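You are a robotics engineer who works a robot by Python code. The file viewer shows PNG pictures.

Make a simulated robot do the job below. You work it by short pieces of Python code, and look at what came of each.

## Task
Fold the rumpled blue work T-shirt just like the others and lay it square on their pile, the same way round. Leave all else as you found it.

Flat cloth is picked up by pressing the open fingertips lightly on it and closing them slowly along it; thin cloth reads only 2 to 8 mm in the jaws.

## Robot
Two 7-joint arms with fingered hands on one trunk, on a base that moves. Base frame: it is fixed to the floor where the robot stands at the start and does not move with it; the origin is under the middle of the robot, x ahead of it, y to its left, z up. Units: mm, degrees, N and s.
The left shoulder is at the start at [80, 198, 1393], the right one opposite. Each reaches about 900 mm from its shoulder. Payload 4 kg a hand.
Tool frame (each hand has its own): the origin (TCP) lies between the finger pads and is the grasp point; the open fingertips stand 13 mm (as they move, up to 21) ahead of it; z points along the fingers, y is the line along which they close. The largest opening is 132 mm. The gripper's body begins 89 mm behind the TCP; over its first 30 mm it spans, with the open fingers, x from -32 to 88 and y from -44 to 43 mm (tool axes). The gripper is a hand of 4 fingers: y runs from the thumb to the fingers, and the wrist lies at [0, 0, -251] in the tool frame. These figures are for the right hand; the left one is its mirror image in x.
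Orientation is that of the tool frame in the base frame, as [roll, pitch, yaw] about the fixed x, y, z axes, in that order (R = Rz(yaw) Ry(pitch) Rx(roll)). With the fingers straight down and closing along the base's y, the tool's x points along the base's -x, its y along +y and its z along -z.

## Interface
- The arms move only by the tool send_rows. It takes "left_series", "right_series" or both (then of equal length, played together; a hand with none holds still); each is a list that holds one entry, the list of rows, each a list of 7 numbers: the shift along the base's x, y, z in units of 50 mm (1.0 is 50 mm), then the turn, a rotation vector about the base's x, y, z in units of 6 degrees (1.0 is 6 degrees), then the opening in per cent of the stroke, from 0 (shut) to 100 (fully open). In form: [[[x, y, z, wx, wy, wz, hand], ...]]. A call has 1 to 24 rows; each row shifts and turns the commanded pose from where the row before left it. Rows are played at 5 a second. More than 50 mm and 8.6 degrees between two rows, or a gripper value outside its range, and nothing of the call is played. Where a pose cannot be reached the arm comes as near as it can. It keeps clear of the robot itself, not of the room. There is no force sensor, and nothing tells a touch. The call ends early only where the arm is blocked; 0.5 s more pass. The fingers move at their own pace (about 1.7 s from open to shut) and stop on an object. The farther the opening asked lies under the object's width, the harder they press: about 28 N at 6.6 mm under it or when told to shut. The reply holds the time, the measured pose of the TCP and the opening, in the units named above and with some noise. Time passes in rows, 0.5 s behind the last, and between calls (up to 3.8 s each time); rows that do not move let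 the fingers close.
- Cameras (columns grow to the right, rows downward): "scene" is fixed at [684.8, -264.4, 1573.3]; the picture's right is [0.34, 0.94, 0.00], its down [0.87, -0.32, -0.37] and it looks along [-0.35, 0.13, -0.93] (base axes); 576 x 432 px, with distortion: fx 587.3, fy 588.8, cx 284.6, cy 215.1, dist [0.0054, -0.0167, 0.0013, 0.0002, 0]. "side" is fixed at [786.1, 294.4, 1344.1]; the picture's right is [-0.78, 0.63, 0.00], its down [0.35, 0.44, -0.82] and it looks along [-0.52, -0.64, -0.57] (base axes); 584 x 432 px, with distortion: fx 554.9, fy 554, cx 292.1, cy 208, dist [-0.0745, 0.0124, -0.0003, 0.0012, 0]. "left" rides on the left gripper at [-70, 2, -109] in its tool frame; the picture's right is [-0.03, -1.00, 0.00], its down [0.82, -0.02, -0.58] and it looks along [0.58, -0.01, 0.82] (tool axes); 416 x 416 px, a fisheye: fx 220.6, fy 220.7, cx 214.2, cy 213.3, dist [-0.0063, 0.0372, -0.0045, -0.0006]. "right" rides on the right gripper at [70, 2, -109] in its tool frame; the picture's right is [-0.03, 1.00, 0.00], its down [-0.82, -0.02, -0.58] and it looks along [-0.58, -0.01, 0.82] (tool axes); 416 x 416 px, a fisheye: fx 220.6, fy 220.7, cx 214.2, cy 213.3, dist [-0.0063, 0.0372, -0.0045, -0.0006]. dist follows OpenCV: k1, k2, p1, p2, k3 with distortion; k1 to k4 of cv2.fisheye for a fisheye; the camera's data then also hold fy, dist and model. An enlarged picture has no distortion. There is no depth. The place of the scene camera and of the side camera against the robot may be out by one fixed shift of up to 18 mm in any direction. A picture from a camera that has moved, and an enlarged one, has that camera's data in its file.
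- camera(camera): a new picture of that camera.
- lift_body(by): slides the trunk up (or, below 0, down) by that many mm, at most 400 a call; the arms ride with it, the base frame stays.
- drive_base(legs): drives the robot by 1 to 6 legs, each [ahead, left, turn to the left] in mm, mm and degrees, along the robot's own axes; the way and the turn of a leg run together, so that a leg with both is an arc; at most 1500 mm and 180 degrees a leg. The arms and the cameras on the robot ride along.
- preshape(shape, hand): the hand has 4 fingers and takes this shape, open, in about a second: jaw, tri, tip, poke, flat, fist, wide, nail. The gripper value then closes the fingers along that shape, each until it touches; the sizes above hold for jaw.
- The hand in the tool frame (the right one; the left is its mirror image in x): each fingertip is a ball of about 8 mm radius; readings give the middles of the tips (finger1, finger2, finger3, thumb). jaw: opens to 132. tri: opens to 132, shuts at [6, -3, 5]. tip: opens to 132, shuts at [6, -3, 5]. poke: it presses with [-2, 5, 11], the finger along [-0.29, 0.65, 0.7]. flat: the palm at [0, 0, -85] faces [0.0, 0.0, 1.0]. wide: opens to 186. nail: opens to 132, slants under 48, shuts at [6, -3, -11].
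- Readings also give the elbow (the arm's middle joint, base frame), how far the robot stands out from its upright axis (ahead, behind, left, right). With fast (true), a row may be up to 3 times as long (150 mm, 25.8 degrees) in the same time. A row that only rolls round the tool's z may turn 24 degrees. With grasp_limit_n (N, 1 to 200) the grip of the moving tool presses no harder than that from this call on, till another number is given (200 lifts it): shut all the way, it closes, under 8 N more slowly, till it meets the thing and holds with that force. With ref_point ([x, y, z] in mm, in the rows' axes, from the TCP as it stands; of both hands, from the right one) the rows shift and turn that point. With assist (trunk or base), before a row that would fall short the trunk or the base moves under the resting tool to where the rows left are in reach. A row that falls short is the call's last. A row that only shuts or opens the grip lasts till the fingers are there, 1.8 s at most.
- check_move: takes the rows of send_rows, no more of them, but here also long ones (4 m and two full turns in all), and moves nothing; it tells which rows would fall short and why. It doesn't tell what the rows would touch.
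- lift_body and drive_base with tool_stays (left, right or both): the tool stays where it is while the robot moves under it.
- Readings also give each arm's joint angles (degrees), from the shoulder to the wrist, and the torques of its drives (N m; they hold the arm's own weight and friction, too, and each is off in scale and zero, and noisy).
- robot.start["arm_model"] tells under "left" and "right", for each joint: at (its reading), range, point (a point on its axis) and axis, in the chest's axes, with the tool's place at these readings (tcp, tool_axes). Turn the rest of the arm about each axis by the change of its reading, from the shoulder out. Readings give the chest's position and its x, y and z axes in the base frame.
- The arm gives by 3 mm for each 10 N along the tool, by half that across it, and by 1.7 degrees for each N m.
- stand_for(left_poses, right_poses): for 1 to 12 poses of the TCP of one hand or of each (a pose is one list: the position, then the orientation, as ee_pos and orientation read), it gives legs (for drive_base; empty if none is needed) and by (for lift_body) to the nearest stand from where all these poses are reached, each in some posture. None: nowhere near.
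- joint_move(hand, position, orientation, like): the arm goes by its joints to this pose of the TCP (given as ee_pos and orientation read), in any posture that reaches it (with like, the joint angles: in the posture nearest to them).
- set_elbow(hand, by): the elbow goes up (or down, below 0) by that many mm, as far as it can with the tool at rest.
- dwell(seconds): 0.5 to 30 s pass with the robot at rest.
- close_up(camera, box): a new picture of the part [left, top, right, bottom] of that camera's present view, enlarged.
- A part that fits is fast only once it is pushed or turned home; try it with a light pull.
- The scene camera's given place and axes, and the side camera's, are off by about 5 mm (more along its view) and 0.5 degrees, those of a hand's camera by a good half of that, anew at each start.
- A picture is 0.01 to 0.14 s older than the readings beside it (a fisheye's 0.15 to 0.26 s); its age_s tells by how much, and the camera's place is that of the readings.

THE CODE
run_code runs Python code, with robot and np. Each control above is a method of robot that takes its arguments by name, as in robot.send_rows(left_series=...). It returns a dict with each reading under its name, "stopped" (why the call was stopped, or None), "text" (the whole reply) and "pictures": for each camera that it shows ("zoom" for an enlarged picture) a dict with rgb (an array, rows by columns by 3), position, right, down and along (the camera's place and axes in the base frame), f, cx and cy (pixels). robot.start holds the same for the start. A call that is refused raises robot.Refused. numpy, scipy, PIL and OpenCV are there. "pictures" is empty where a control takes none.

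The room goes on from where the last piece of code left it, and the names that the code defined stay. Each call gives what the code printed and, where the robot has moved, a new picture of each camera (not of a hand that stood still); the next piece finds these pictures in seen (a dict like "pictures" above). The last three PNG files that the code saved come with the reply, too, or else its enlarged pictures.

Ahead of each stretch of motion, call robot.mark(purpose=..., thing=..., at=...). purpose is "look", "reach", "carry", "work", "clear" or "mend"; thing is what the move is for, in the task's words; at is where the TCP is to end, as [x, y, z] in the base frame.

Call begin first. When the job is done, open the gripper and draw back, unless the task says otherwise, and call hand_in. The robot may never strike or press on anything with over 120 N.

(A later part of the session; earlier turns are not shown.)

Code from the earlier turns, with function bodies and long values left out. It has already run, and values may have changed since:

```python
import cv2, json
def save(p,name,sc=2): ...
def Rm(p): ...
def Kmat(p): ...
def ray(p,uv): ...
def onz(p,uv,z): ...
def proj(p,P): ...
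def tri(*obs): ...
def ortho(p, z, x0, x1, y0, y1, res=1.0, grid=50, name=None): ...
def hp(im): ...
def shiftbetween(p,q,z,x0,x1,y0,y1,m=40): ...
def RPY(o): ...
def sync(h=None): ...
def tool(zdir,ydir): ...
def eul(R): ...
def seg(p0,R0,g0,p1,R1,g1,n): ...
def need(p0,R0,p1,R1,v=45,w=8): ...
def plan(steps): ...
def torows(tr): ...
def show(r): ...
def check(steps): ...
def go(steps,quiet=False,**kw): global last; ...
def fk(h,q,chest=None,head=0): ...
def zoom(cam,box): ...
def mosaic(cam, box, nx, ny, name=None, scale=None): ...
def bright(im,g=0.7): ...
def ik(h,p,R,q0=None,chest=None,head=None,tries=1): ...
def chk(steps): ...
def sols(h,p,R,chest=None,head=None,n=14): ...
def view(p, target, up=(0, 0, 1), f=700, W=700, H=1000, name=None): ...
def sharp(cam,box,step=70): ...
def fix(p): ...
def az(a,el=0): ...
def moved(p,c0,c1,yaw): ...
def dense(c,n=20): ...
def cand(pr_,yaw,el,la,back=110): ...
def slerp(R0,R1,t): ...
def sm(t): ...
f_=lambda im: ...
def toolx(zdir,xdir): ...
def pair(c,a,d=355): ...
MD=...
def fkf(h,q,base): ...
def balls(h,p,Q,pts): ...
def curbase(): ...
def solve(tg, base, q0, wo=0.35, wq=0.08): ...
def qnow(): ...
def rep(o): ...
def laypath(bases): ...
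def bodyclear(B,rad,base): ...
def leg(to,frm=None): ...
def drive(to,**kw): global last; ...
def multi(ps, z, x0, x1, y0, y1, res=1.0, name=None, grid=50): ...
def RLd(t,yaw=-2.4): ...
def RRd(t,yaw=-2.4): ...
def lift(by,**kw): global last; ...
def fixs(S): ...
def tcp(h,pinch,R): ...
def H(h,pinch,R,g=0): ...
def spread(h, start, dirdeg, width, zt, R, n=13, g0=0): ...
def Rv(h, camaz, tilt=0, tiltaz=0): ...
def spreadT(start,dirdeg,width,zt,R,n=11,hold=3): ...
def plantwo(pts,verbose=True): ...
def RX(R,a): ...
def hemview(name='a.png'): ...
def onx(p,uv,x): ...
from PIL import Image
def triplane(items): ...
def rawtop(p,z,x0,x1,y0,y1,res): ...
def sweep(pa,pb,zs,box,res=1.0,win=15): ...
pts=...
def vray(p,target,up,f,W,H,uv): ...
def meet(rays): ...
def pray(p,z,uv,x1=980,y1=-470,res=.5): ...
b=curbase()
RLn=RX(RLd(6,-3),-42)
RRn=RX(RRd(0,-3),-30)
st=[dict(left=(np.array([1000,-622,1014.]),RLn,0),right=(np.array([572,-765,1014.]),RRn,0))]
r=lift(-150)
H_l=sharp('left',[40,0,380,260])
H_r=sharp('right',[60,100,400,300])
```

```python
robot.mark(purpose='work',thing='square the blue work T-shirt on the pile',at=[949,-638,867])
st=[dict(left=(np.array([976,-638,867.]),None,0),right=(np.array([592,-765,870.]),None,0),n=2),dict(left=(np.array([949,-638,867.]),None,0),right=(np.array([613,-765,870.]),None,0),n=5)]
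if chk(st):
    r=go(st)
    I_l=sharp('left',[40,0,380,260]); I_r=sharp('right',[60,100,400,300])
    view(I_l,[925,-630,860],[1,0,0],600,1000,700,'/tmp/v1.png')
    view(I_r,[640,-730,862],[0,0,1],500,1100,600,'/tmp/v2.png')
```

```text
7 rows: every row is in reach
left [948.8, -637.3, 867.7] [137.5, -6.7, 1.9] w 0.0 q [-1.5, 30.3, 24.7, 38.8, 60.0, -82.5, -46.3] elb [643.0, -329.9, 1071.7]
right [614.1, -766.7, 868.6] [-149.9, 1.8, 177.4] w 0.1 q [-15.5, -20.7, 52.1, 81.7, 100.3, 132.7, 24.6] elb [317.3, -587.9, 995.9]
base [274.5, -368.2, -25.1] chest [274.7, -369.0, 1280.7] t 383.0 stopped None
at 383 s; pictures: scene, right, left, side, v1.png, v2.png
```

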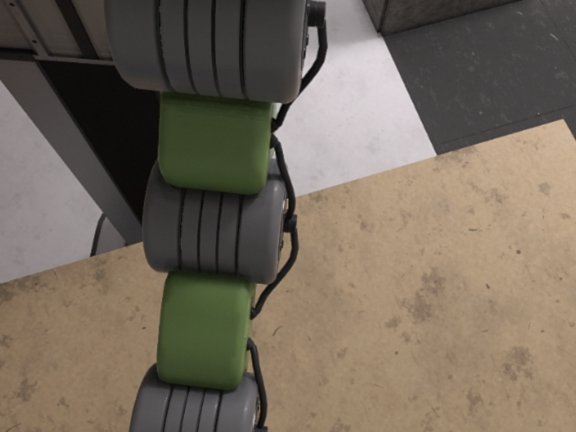

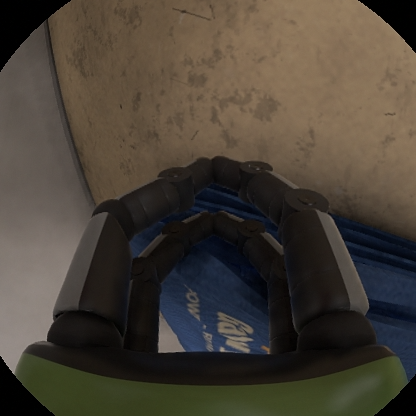

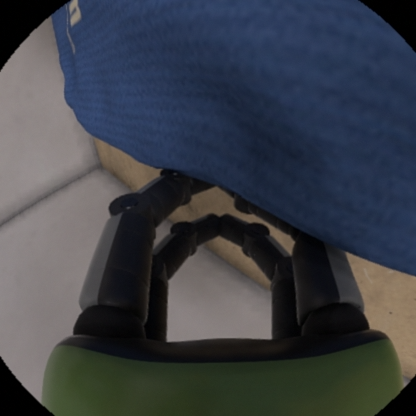

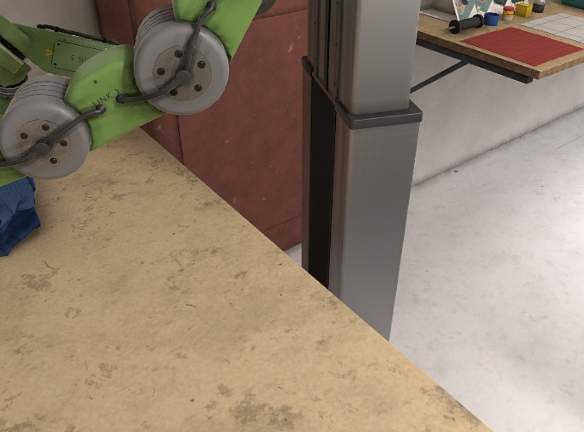

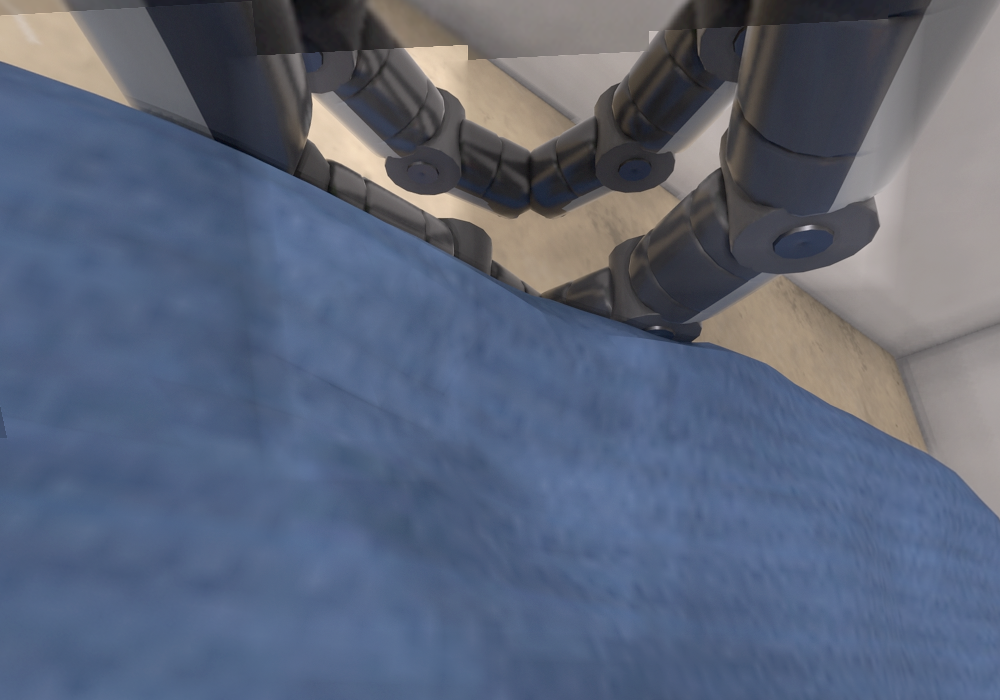

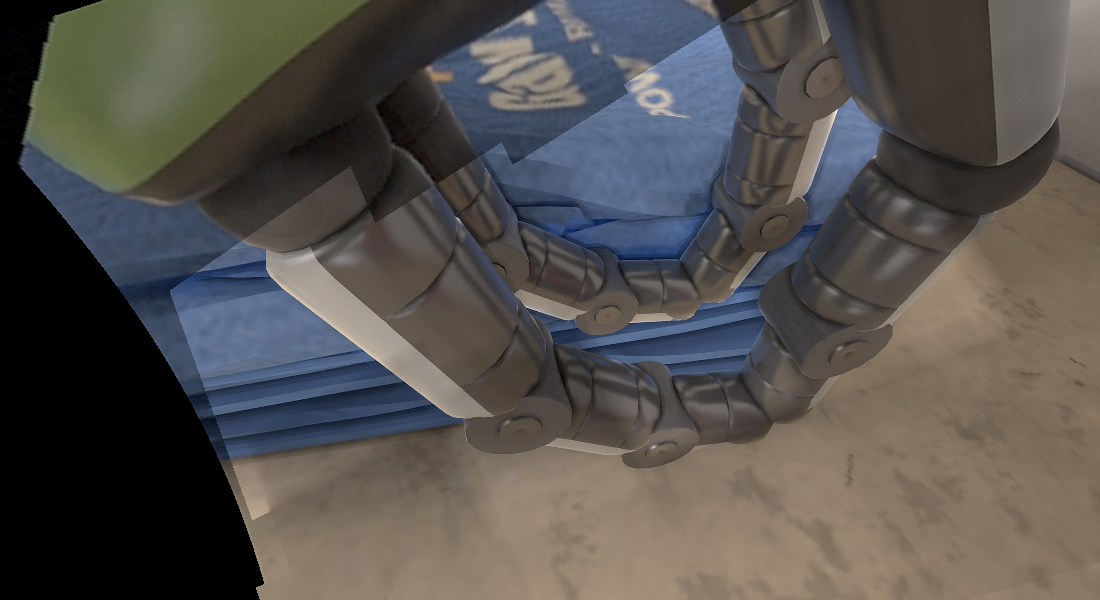

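```python
st=[dict(left=(np.array([944,-638,872.]),None,0),right=(np.array([618,-765,874.]),None,0),n=2),dict(left=(None,None,None),right=(None,None,None),n=2)]
st2=[dict(left=(np.array([990,-636,872.]),None,0),right=(np.array([580,-763,874.]),None,0),n=4)]
if chk(st+st2):
    r=go(st,quiet=True)
    robot.mark(purpose='clear',thing='blue work T-shirt on the pile',at=[990,-636,872])
    r=go(st2)
    J_l=sharp('left',[40,0,380,260]); J_r=sharp('right',[60,100,400,300])
    view(J_l,[945,-625,860],[1,0,0],600,1000,700,'/tmp/v1.png')
    view(J_r,[635,-720,862],[0,0,1],600,1100,600,'/tmp/v2.png')
    multi([J_l],858,820,1020,-800,-490,res=0.3,name='/tmp/v3.png')
```

```text
8 rows: every row is in reach
left [990.8, -635.4, 871.9] [137.4, -6.5, 1.8] w 0.0 q [0.4, 46.0, 13.3, 27.6, 60.5, -77.3, -54.3] elb [688.8, -339.1, 1108.2]
right [580.7, -764.2, 872.0] [-149.9, 1.9, 177.4] w 0.1 q [-14.8, -27.9, 54.0, 88.1, 99.6, 133.8, 22.8] elb [289.0, -586.6, 995.2]
base [274.5, -368.2, -25.1] chest [274.5, -369.2, 1280.6] t 385.3 stopped None
at 385 s; pictures: scene, right, left, side, v1.png, v2.png, v3.png
```

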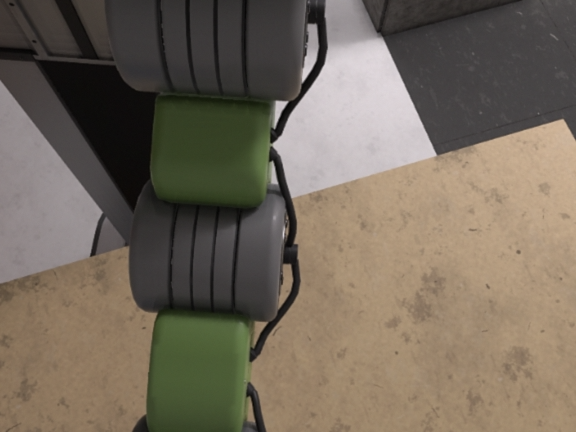

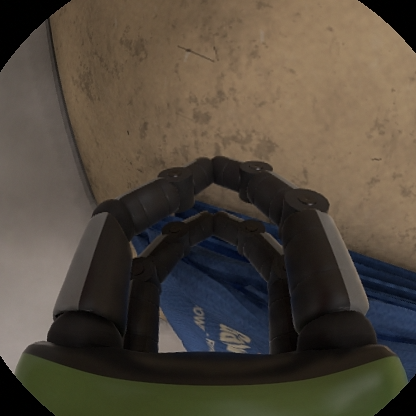

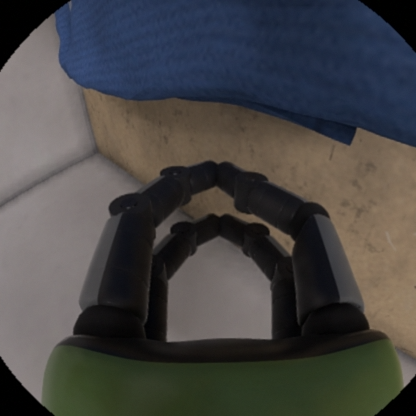

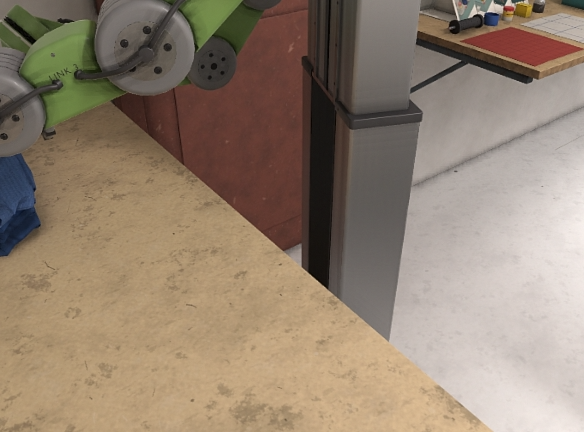

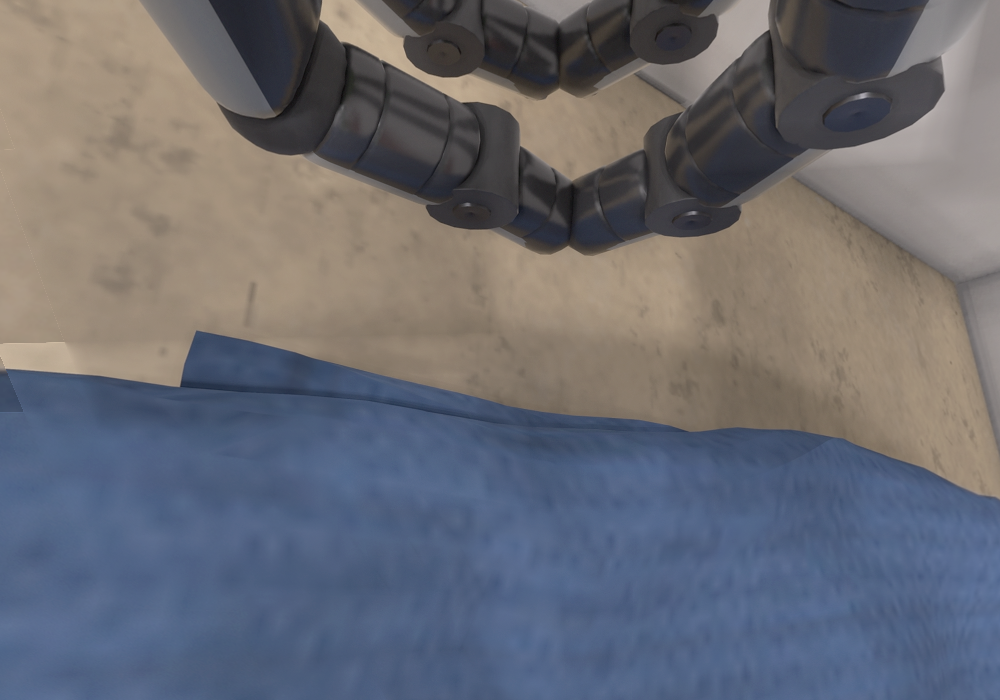

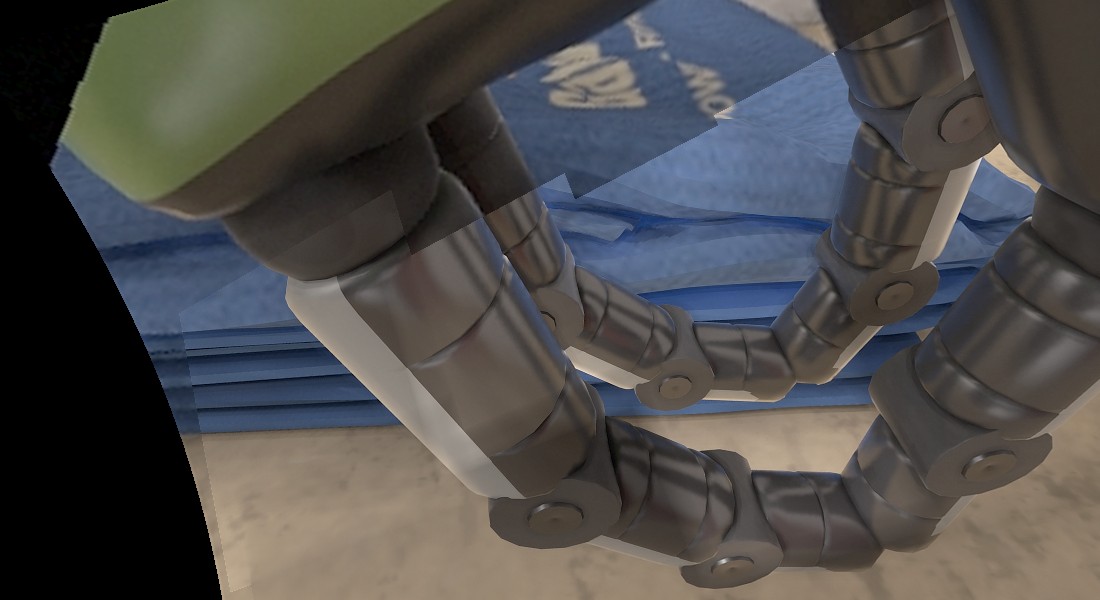

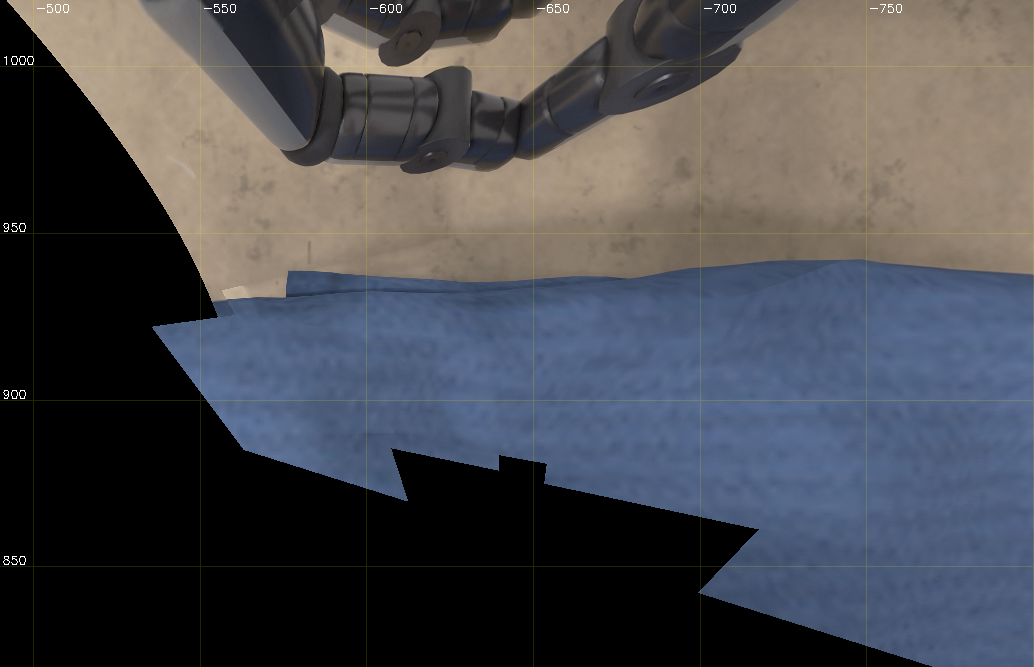

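```python
robot.mark(purpose='clear',thing='blue work T-shirt on the pile',at=[670,-710,1090])
r=lift(150)
K_l=sharp('left',[100,0,400,160])
st=[dict(right=(np.array([670,-710,1090.]),RRd(5,0),100),left=(np.array([780,-340,1040.]),Rv('left',100,25,-80),100))]
if chk(st):
    r=go(st)
    F2_r=sharp('right',[50,40,380,290]); F2_l=sharp('left',[90,80,320,290])
    im=multi([F2_r],882,580,980,-930,-470,res=0.5)
    im=im.copy(); cv2.polylines(im,[pts],True,(255,60,60),1); Image.fromarray(im).save('/tmp/F_r.png')
    view(F2_l,[780,-660,865],[0,0,1],1200,1100,750,'/tmp/v2.png')
    multi([K_l],872,820,1020,-900,-490,res=0.4,name='/tmp/v3.png')
```

```text
11 rows: every row is in reach
left [780.9, -339.8, 1040.6] [179.9, -24.9, -79.9] w 131.5 q [22.8, -24.0, 54.9, 88.2, 83.8, -144.7, -99.0] elb [479.2, -223.5, 1155.2]
right [670.2, -710.6, 1091.8] [-179.9, 4.8, 179.6] w 130.5 q [-6.6, -14.0, 75.8, 58.3, 115.7, 154.7, 7.0] elb [377.5, -621.3, 1220.6]
base [274.5, -368.2, -25.1] chest [274.0, -369.8, 1431.8] t 391.0 stopped None
at 391 s; pictures: scene, right, left, side, F_r.png, v2.png, v3.png
```

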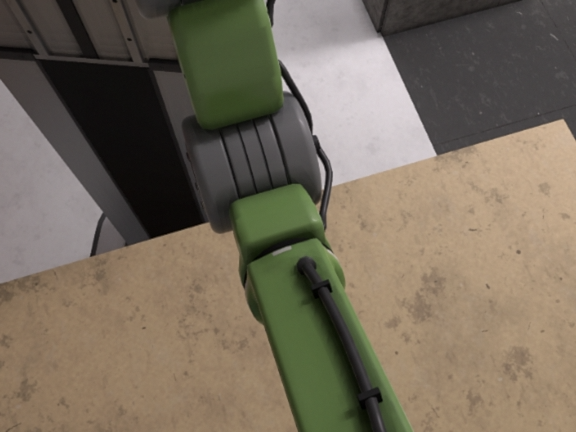

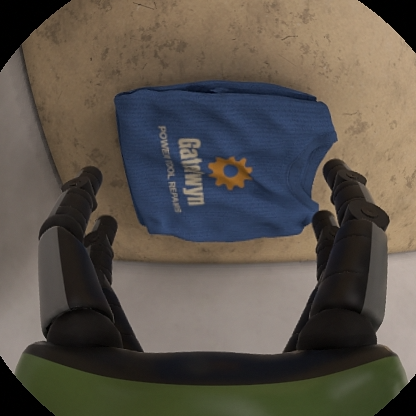

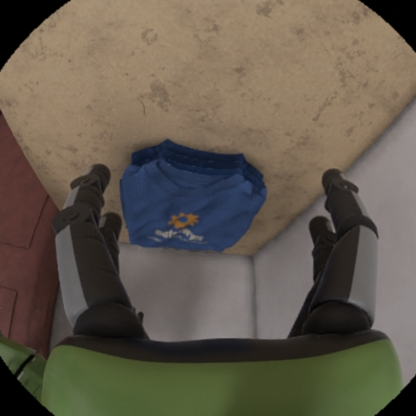

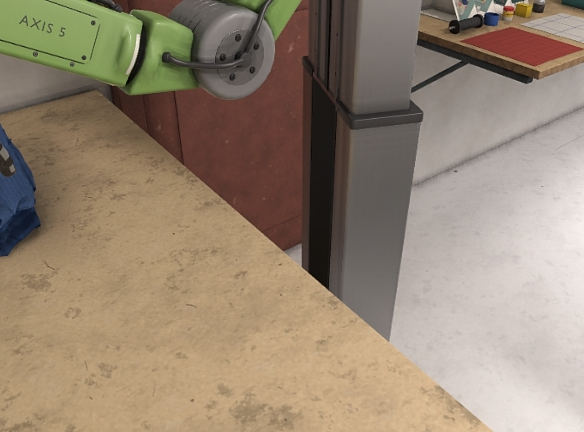

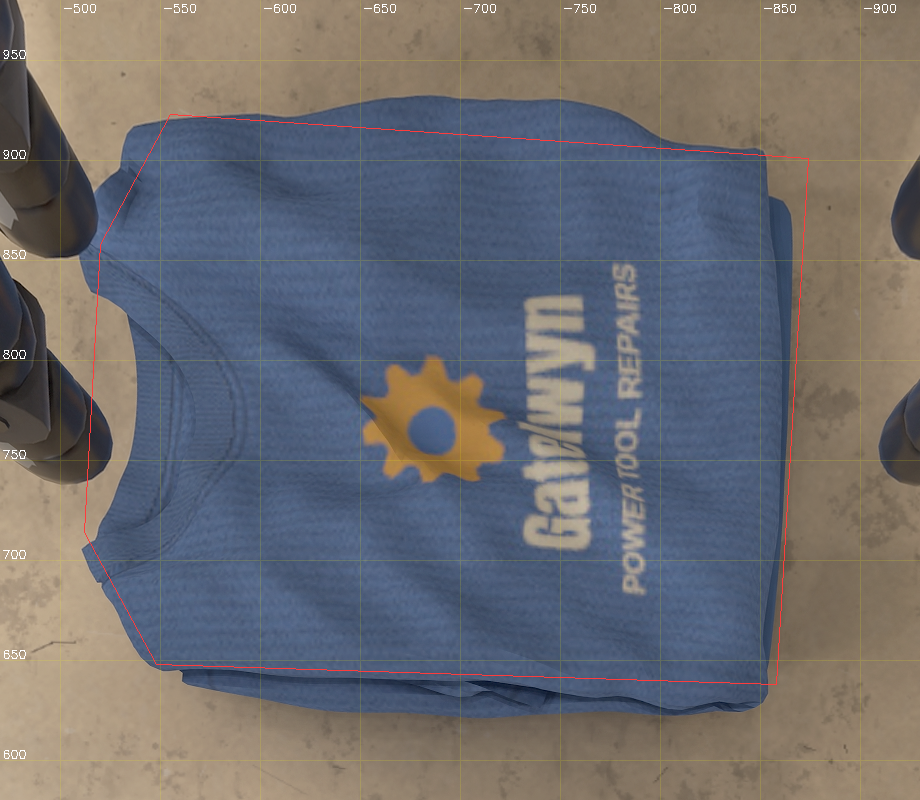

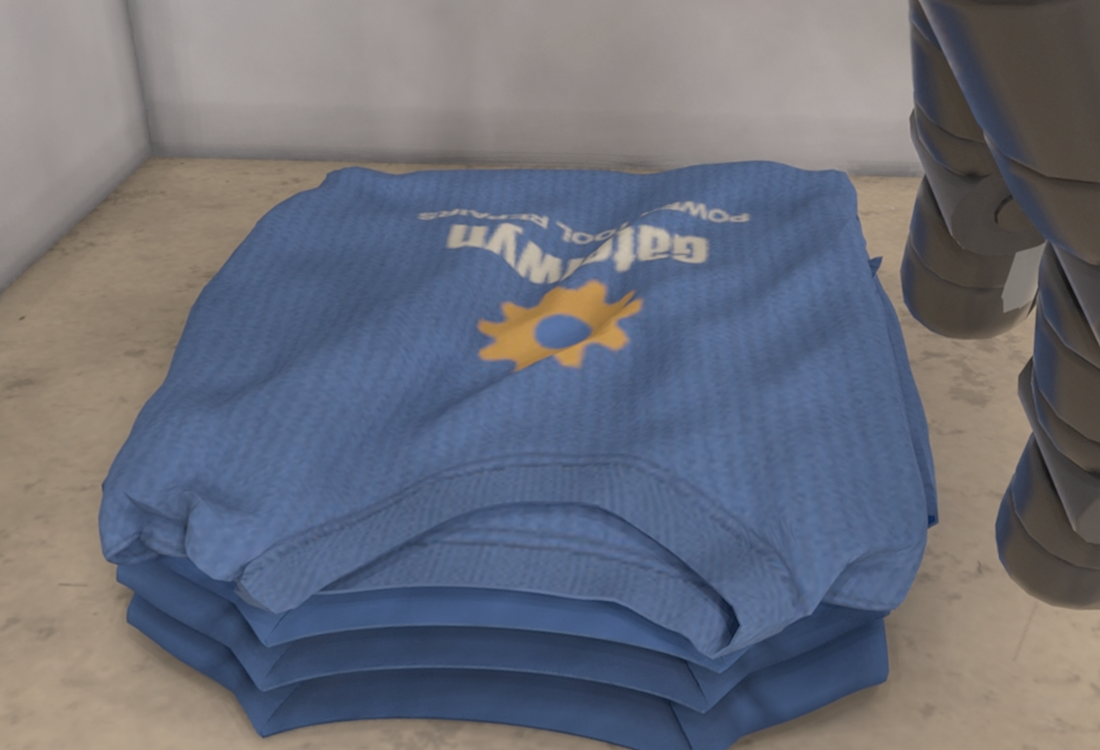

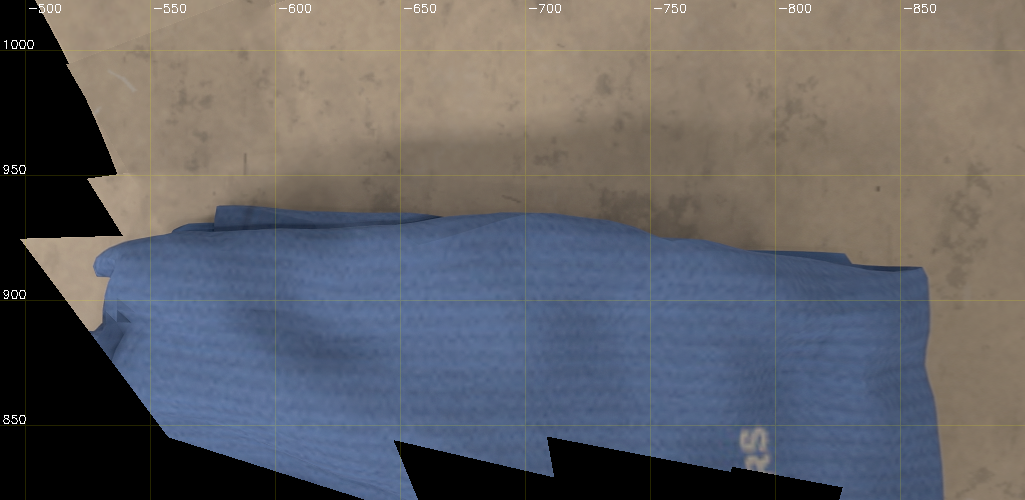

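Request:
hand_in()

```text
Handed in.
```

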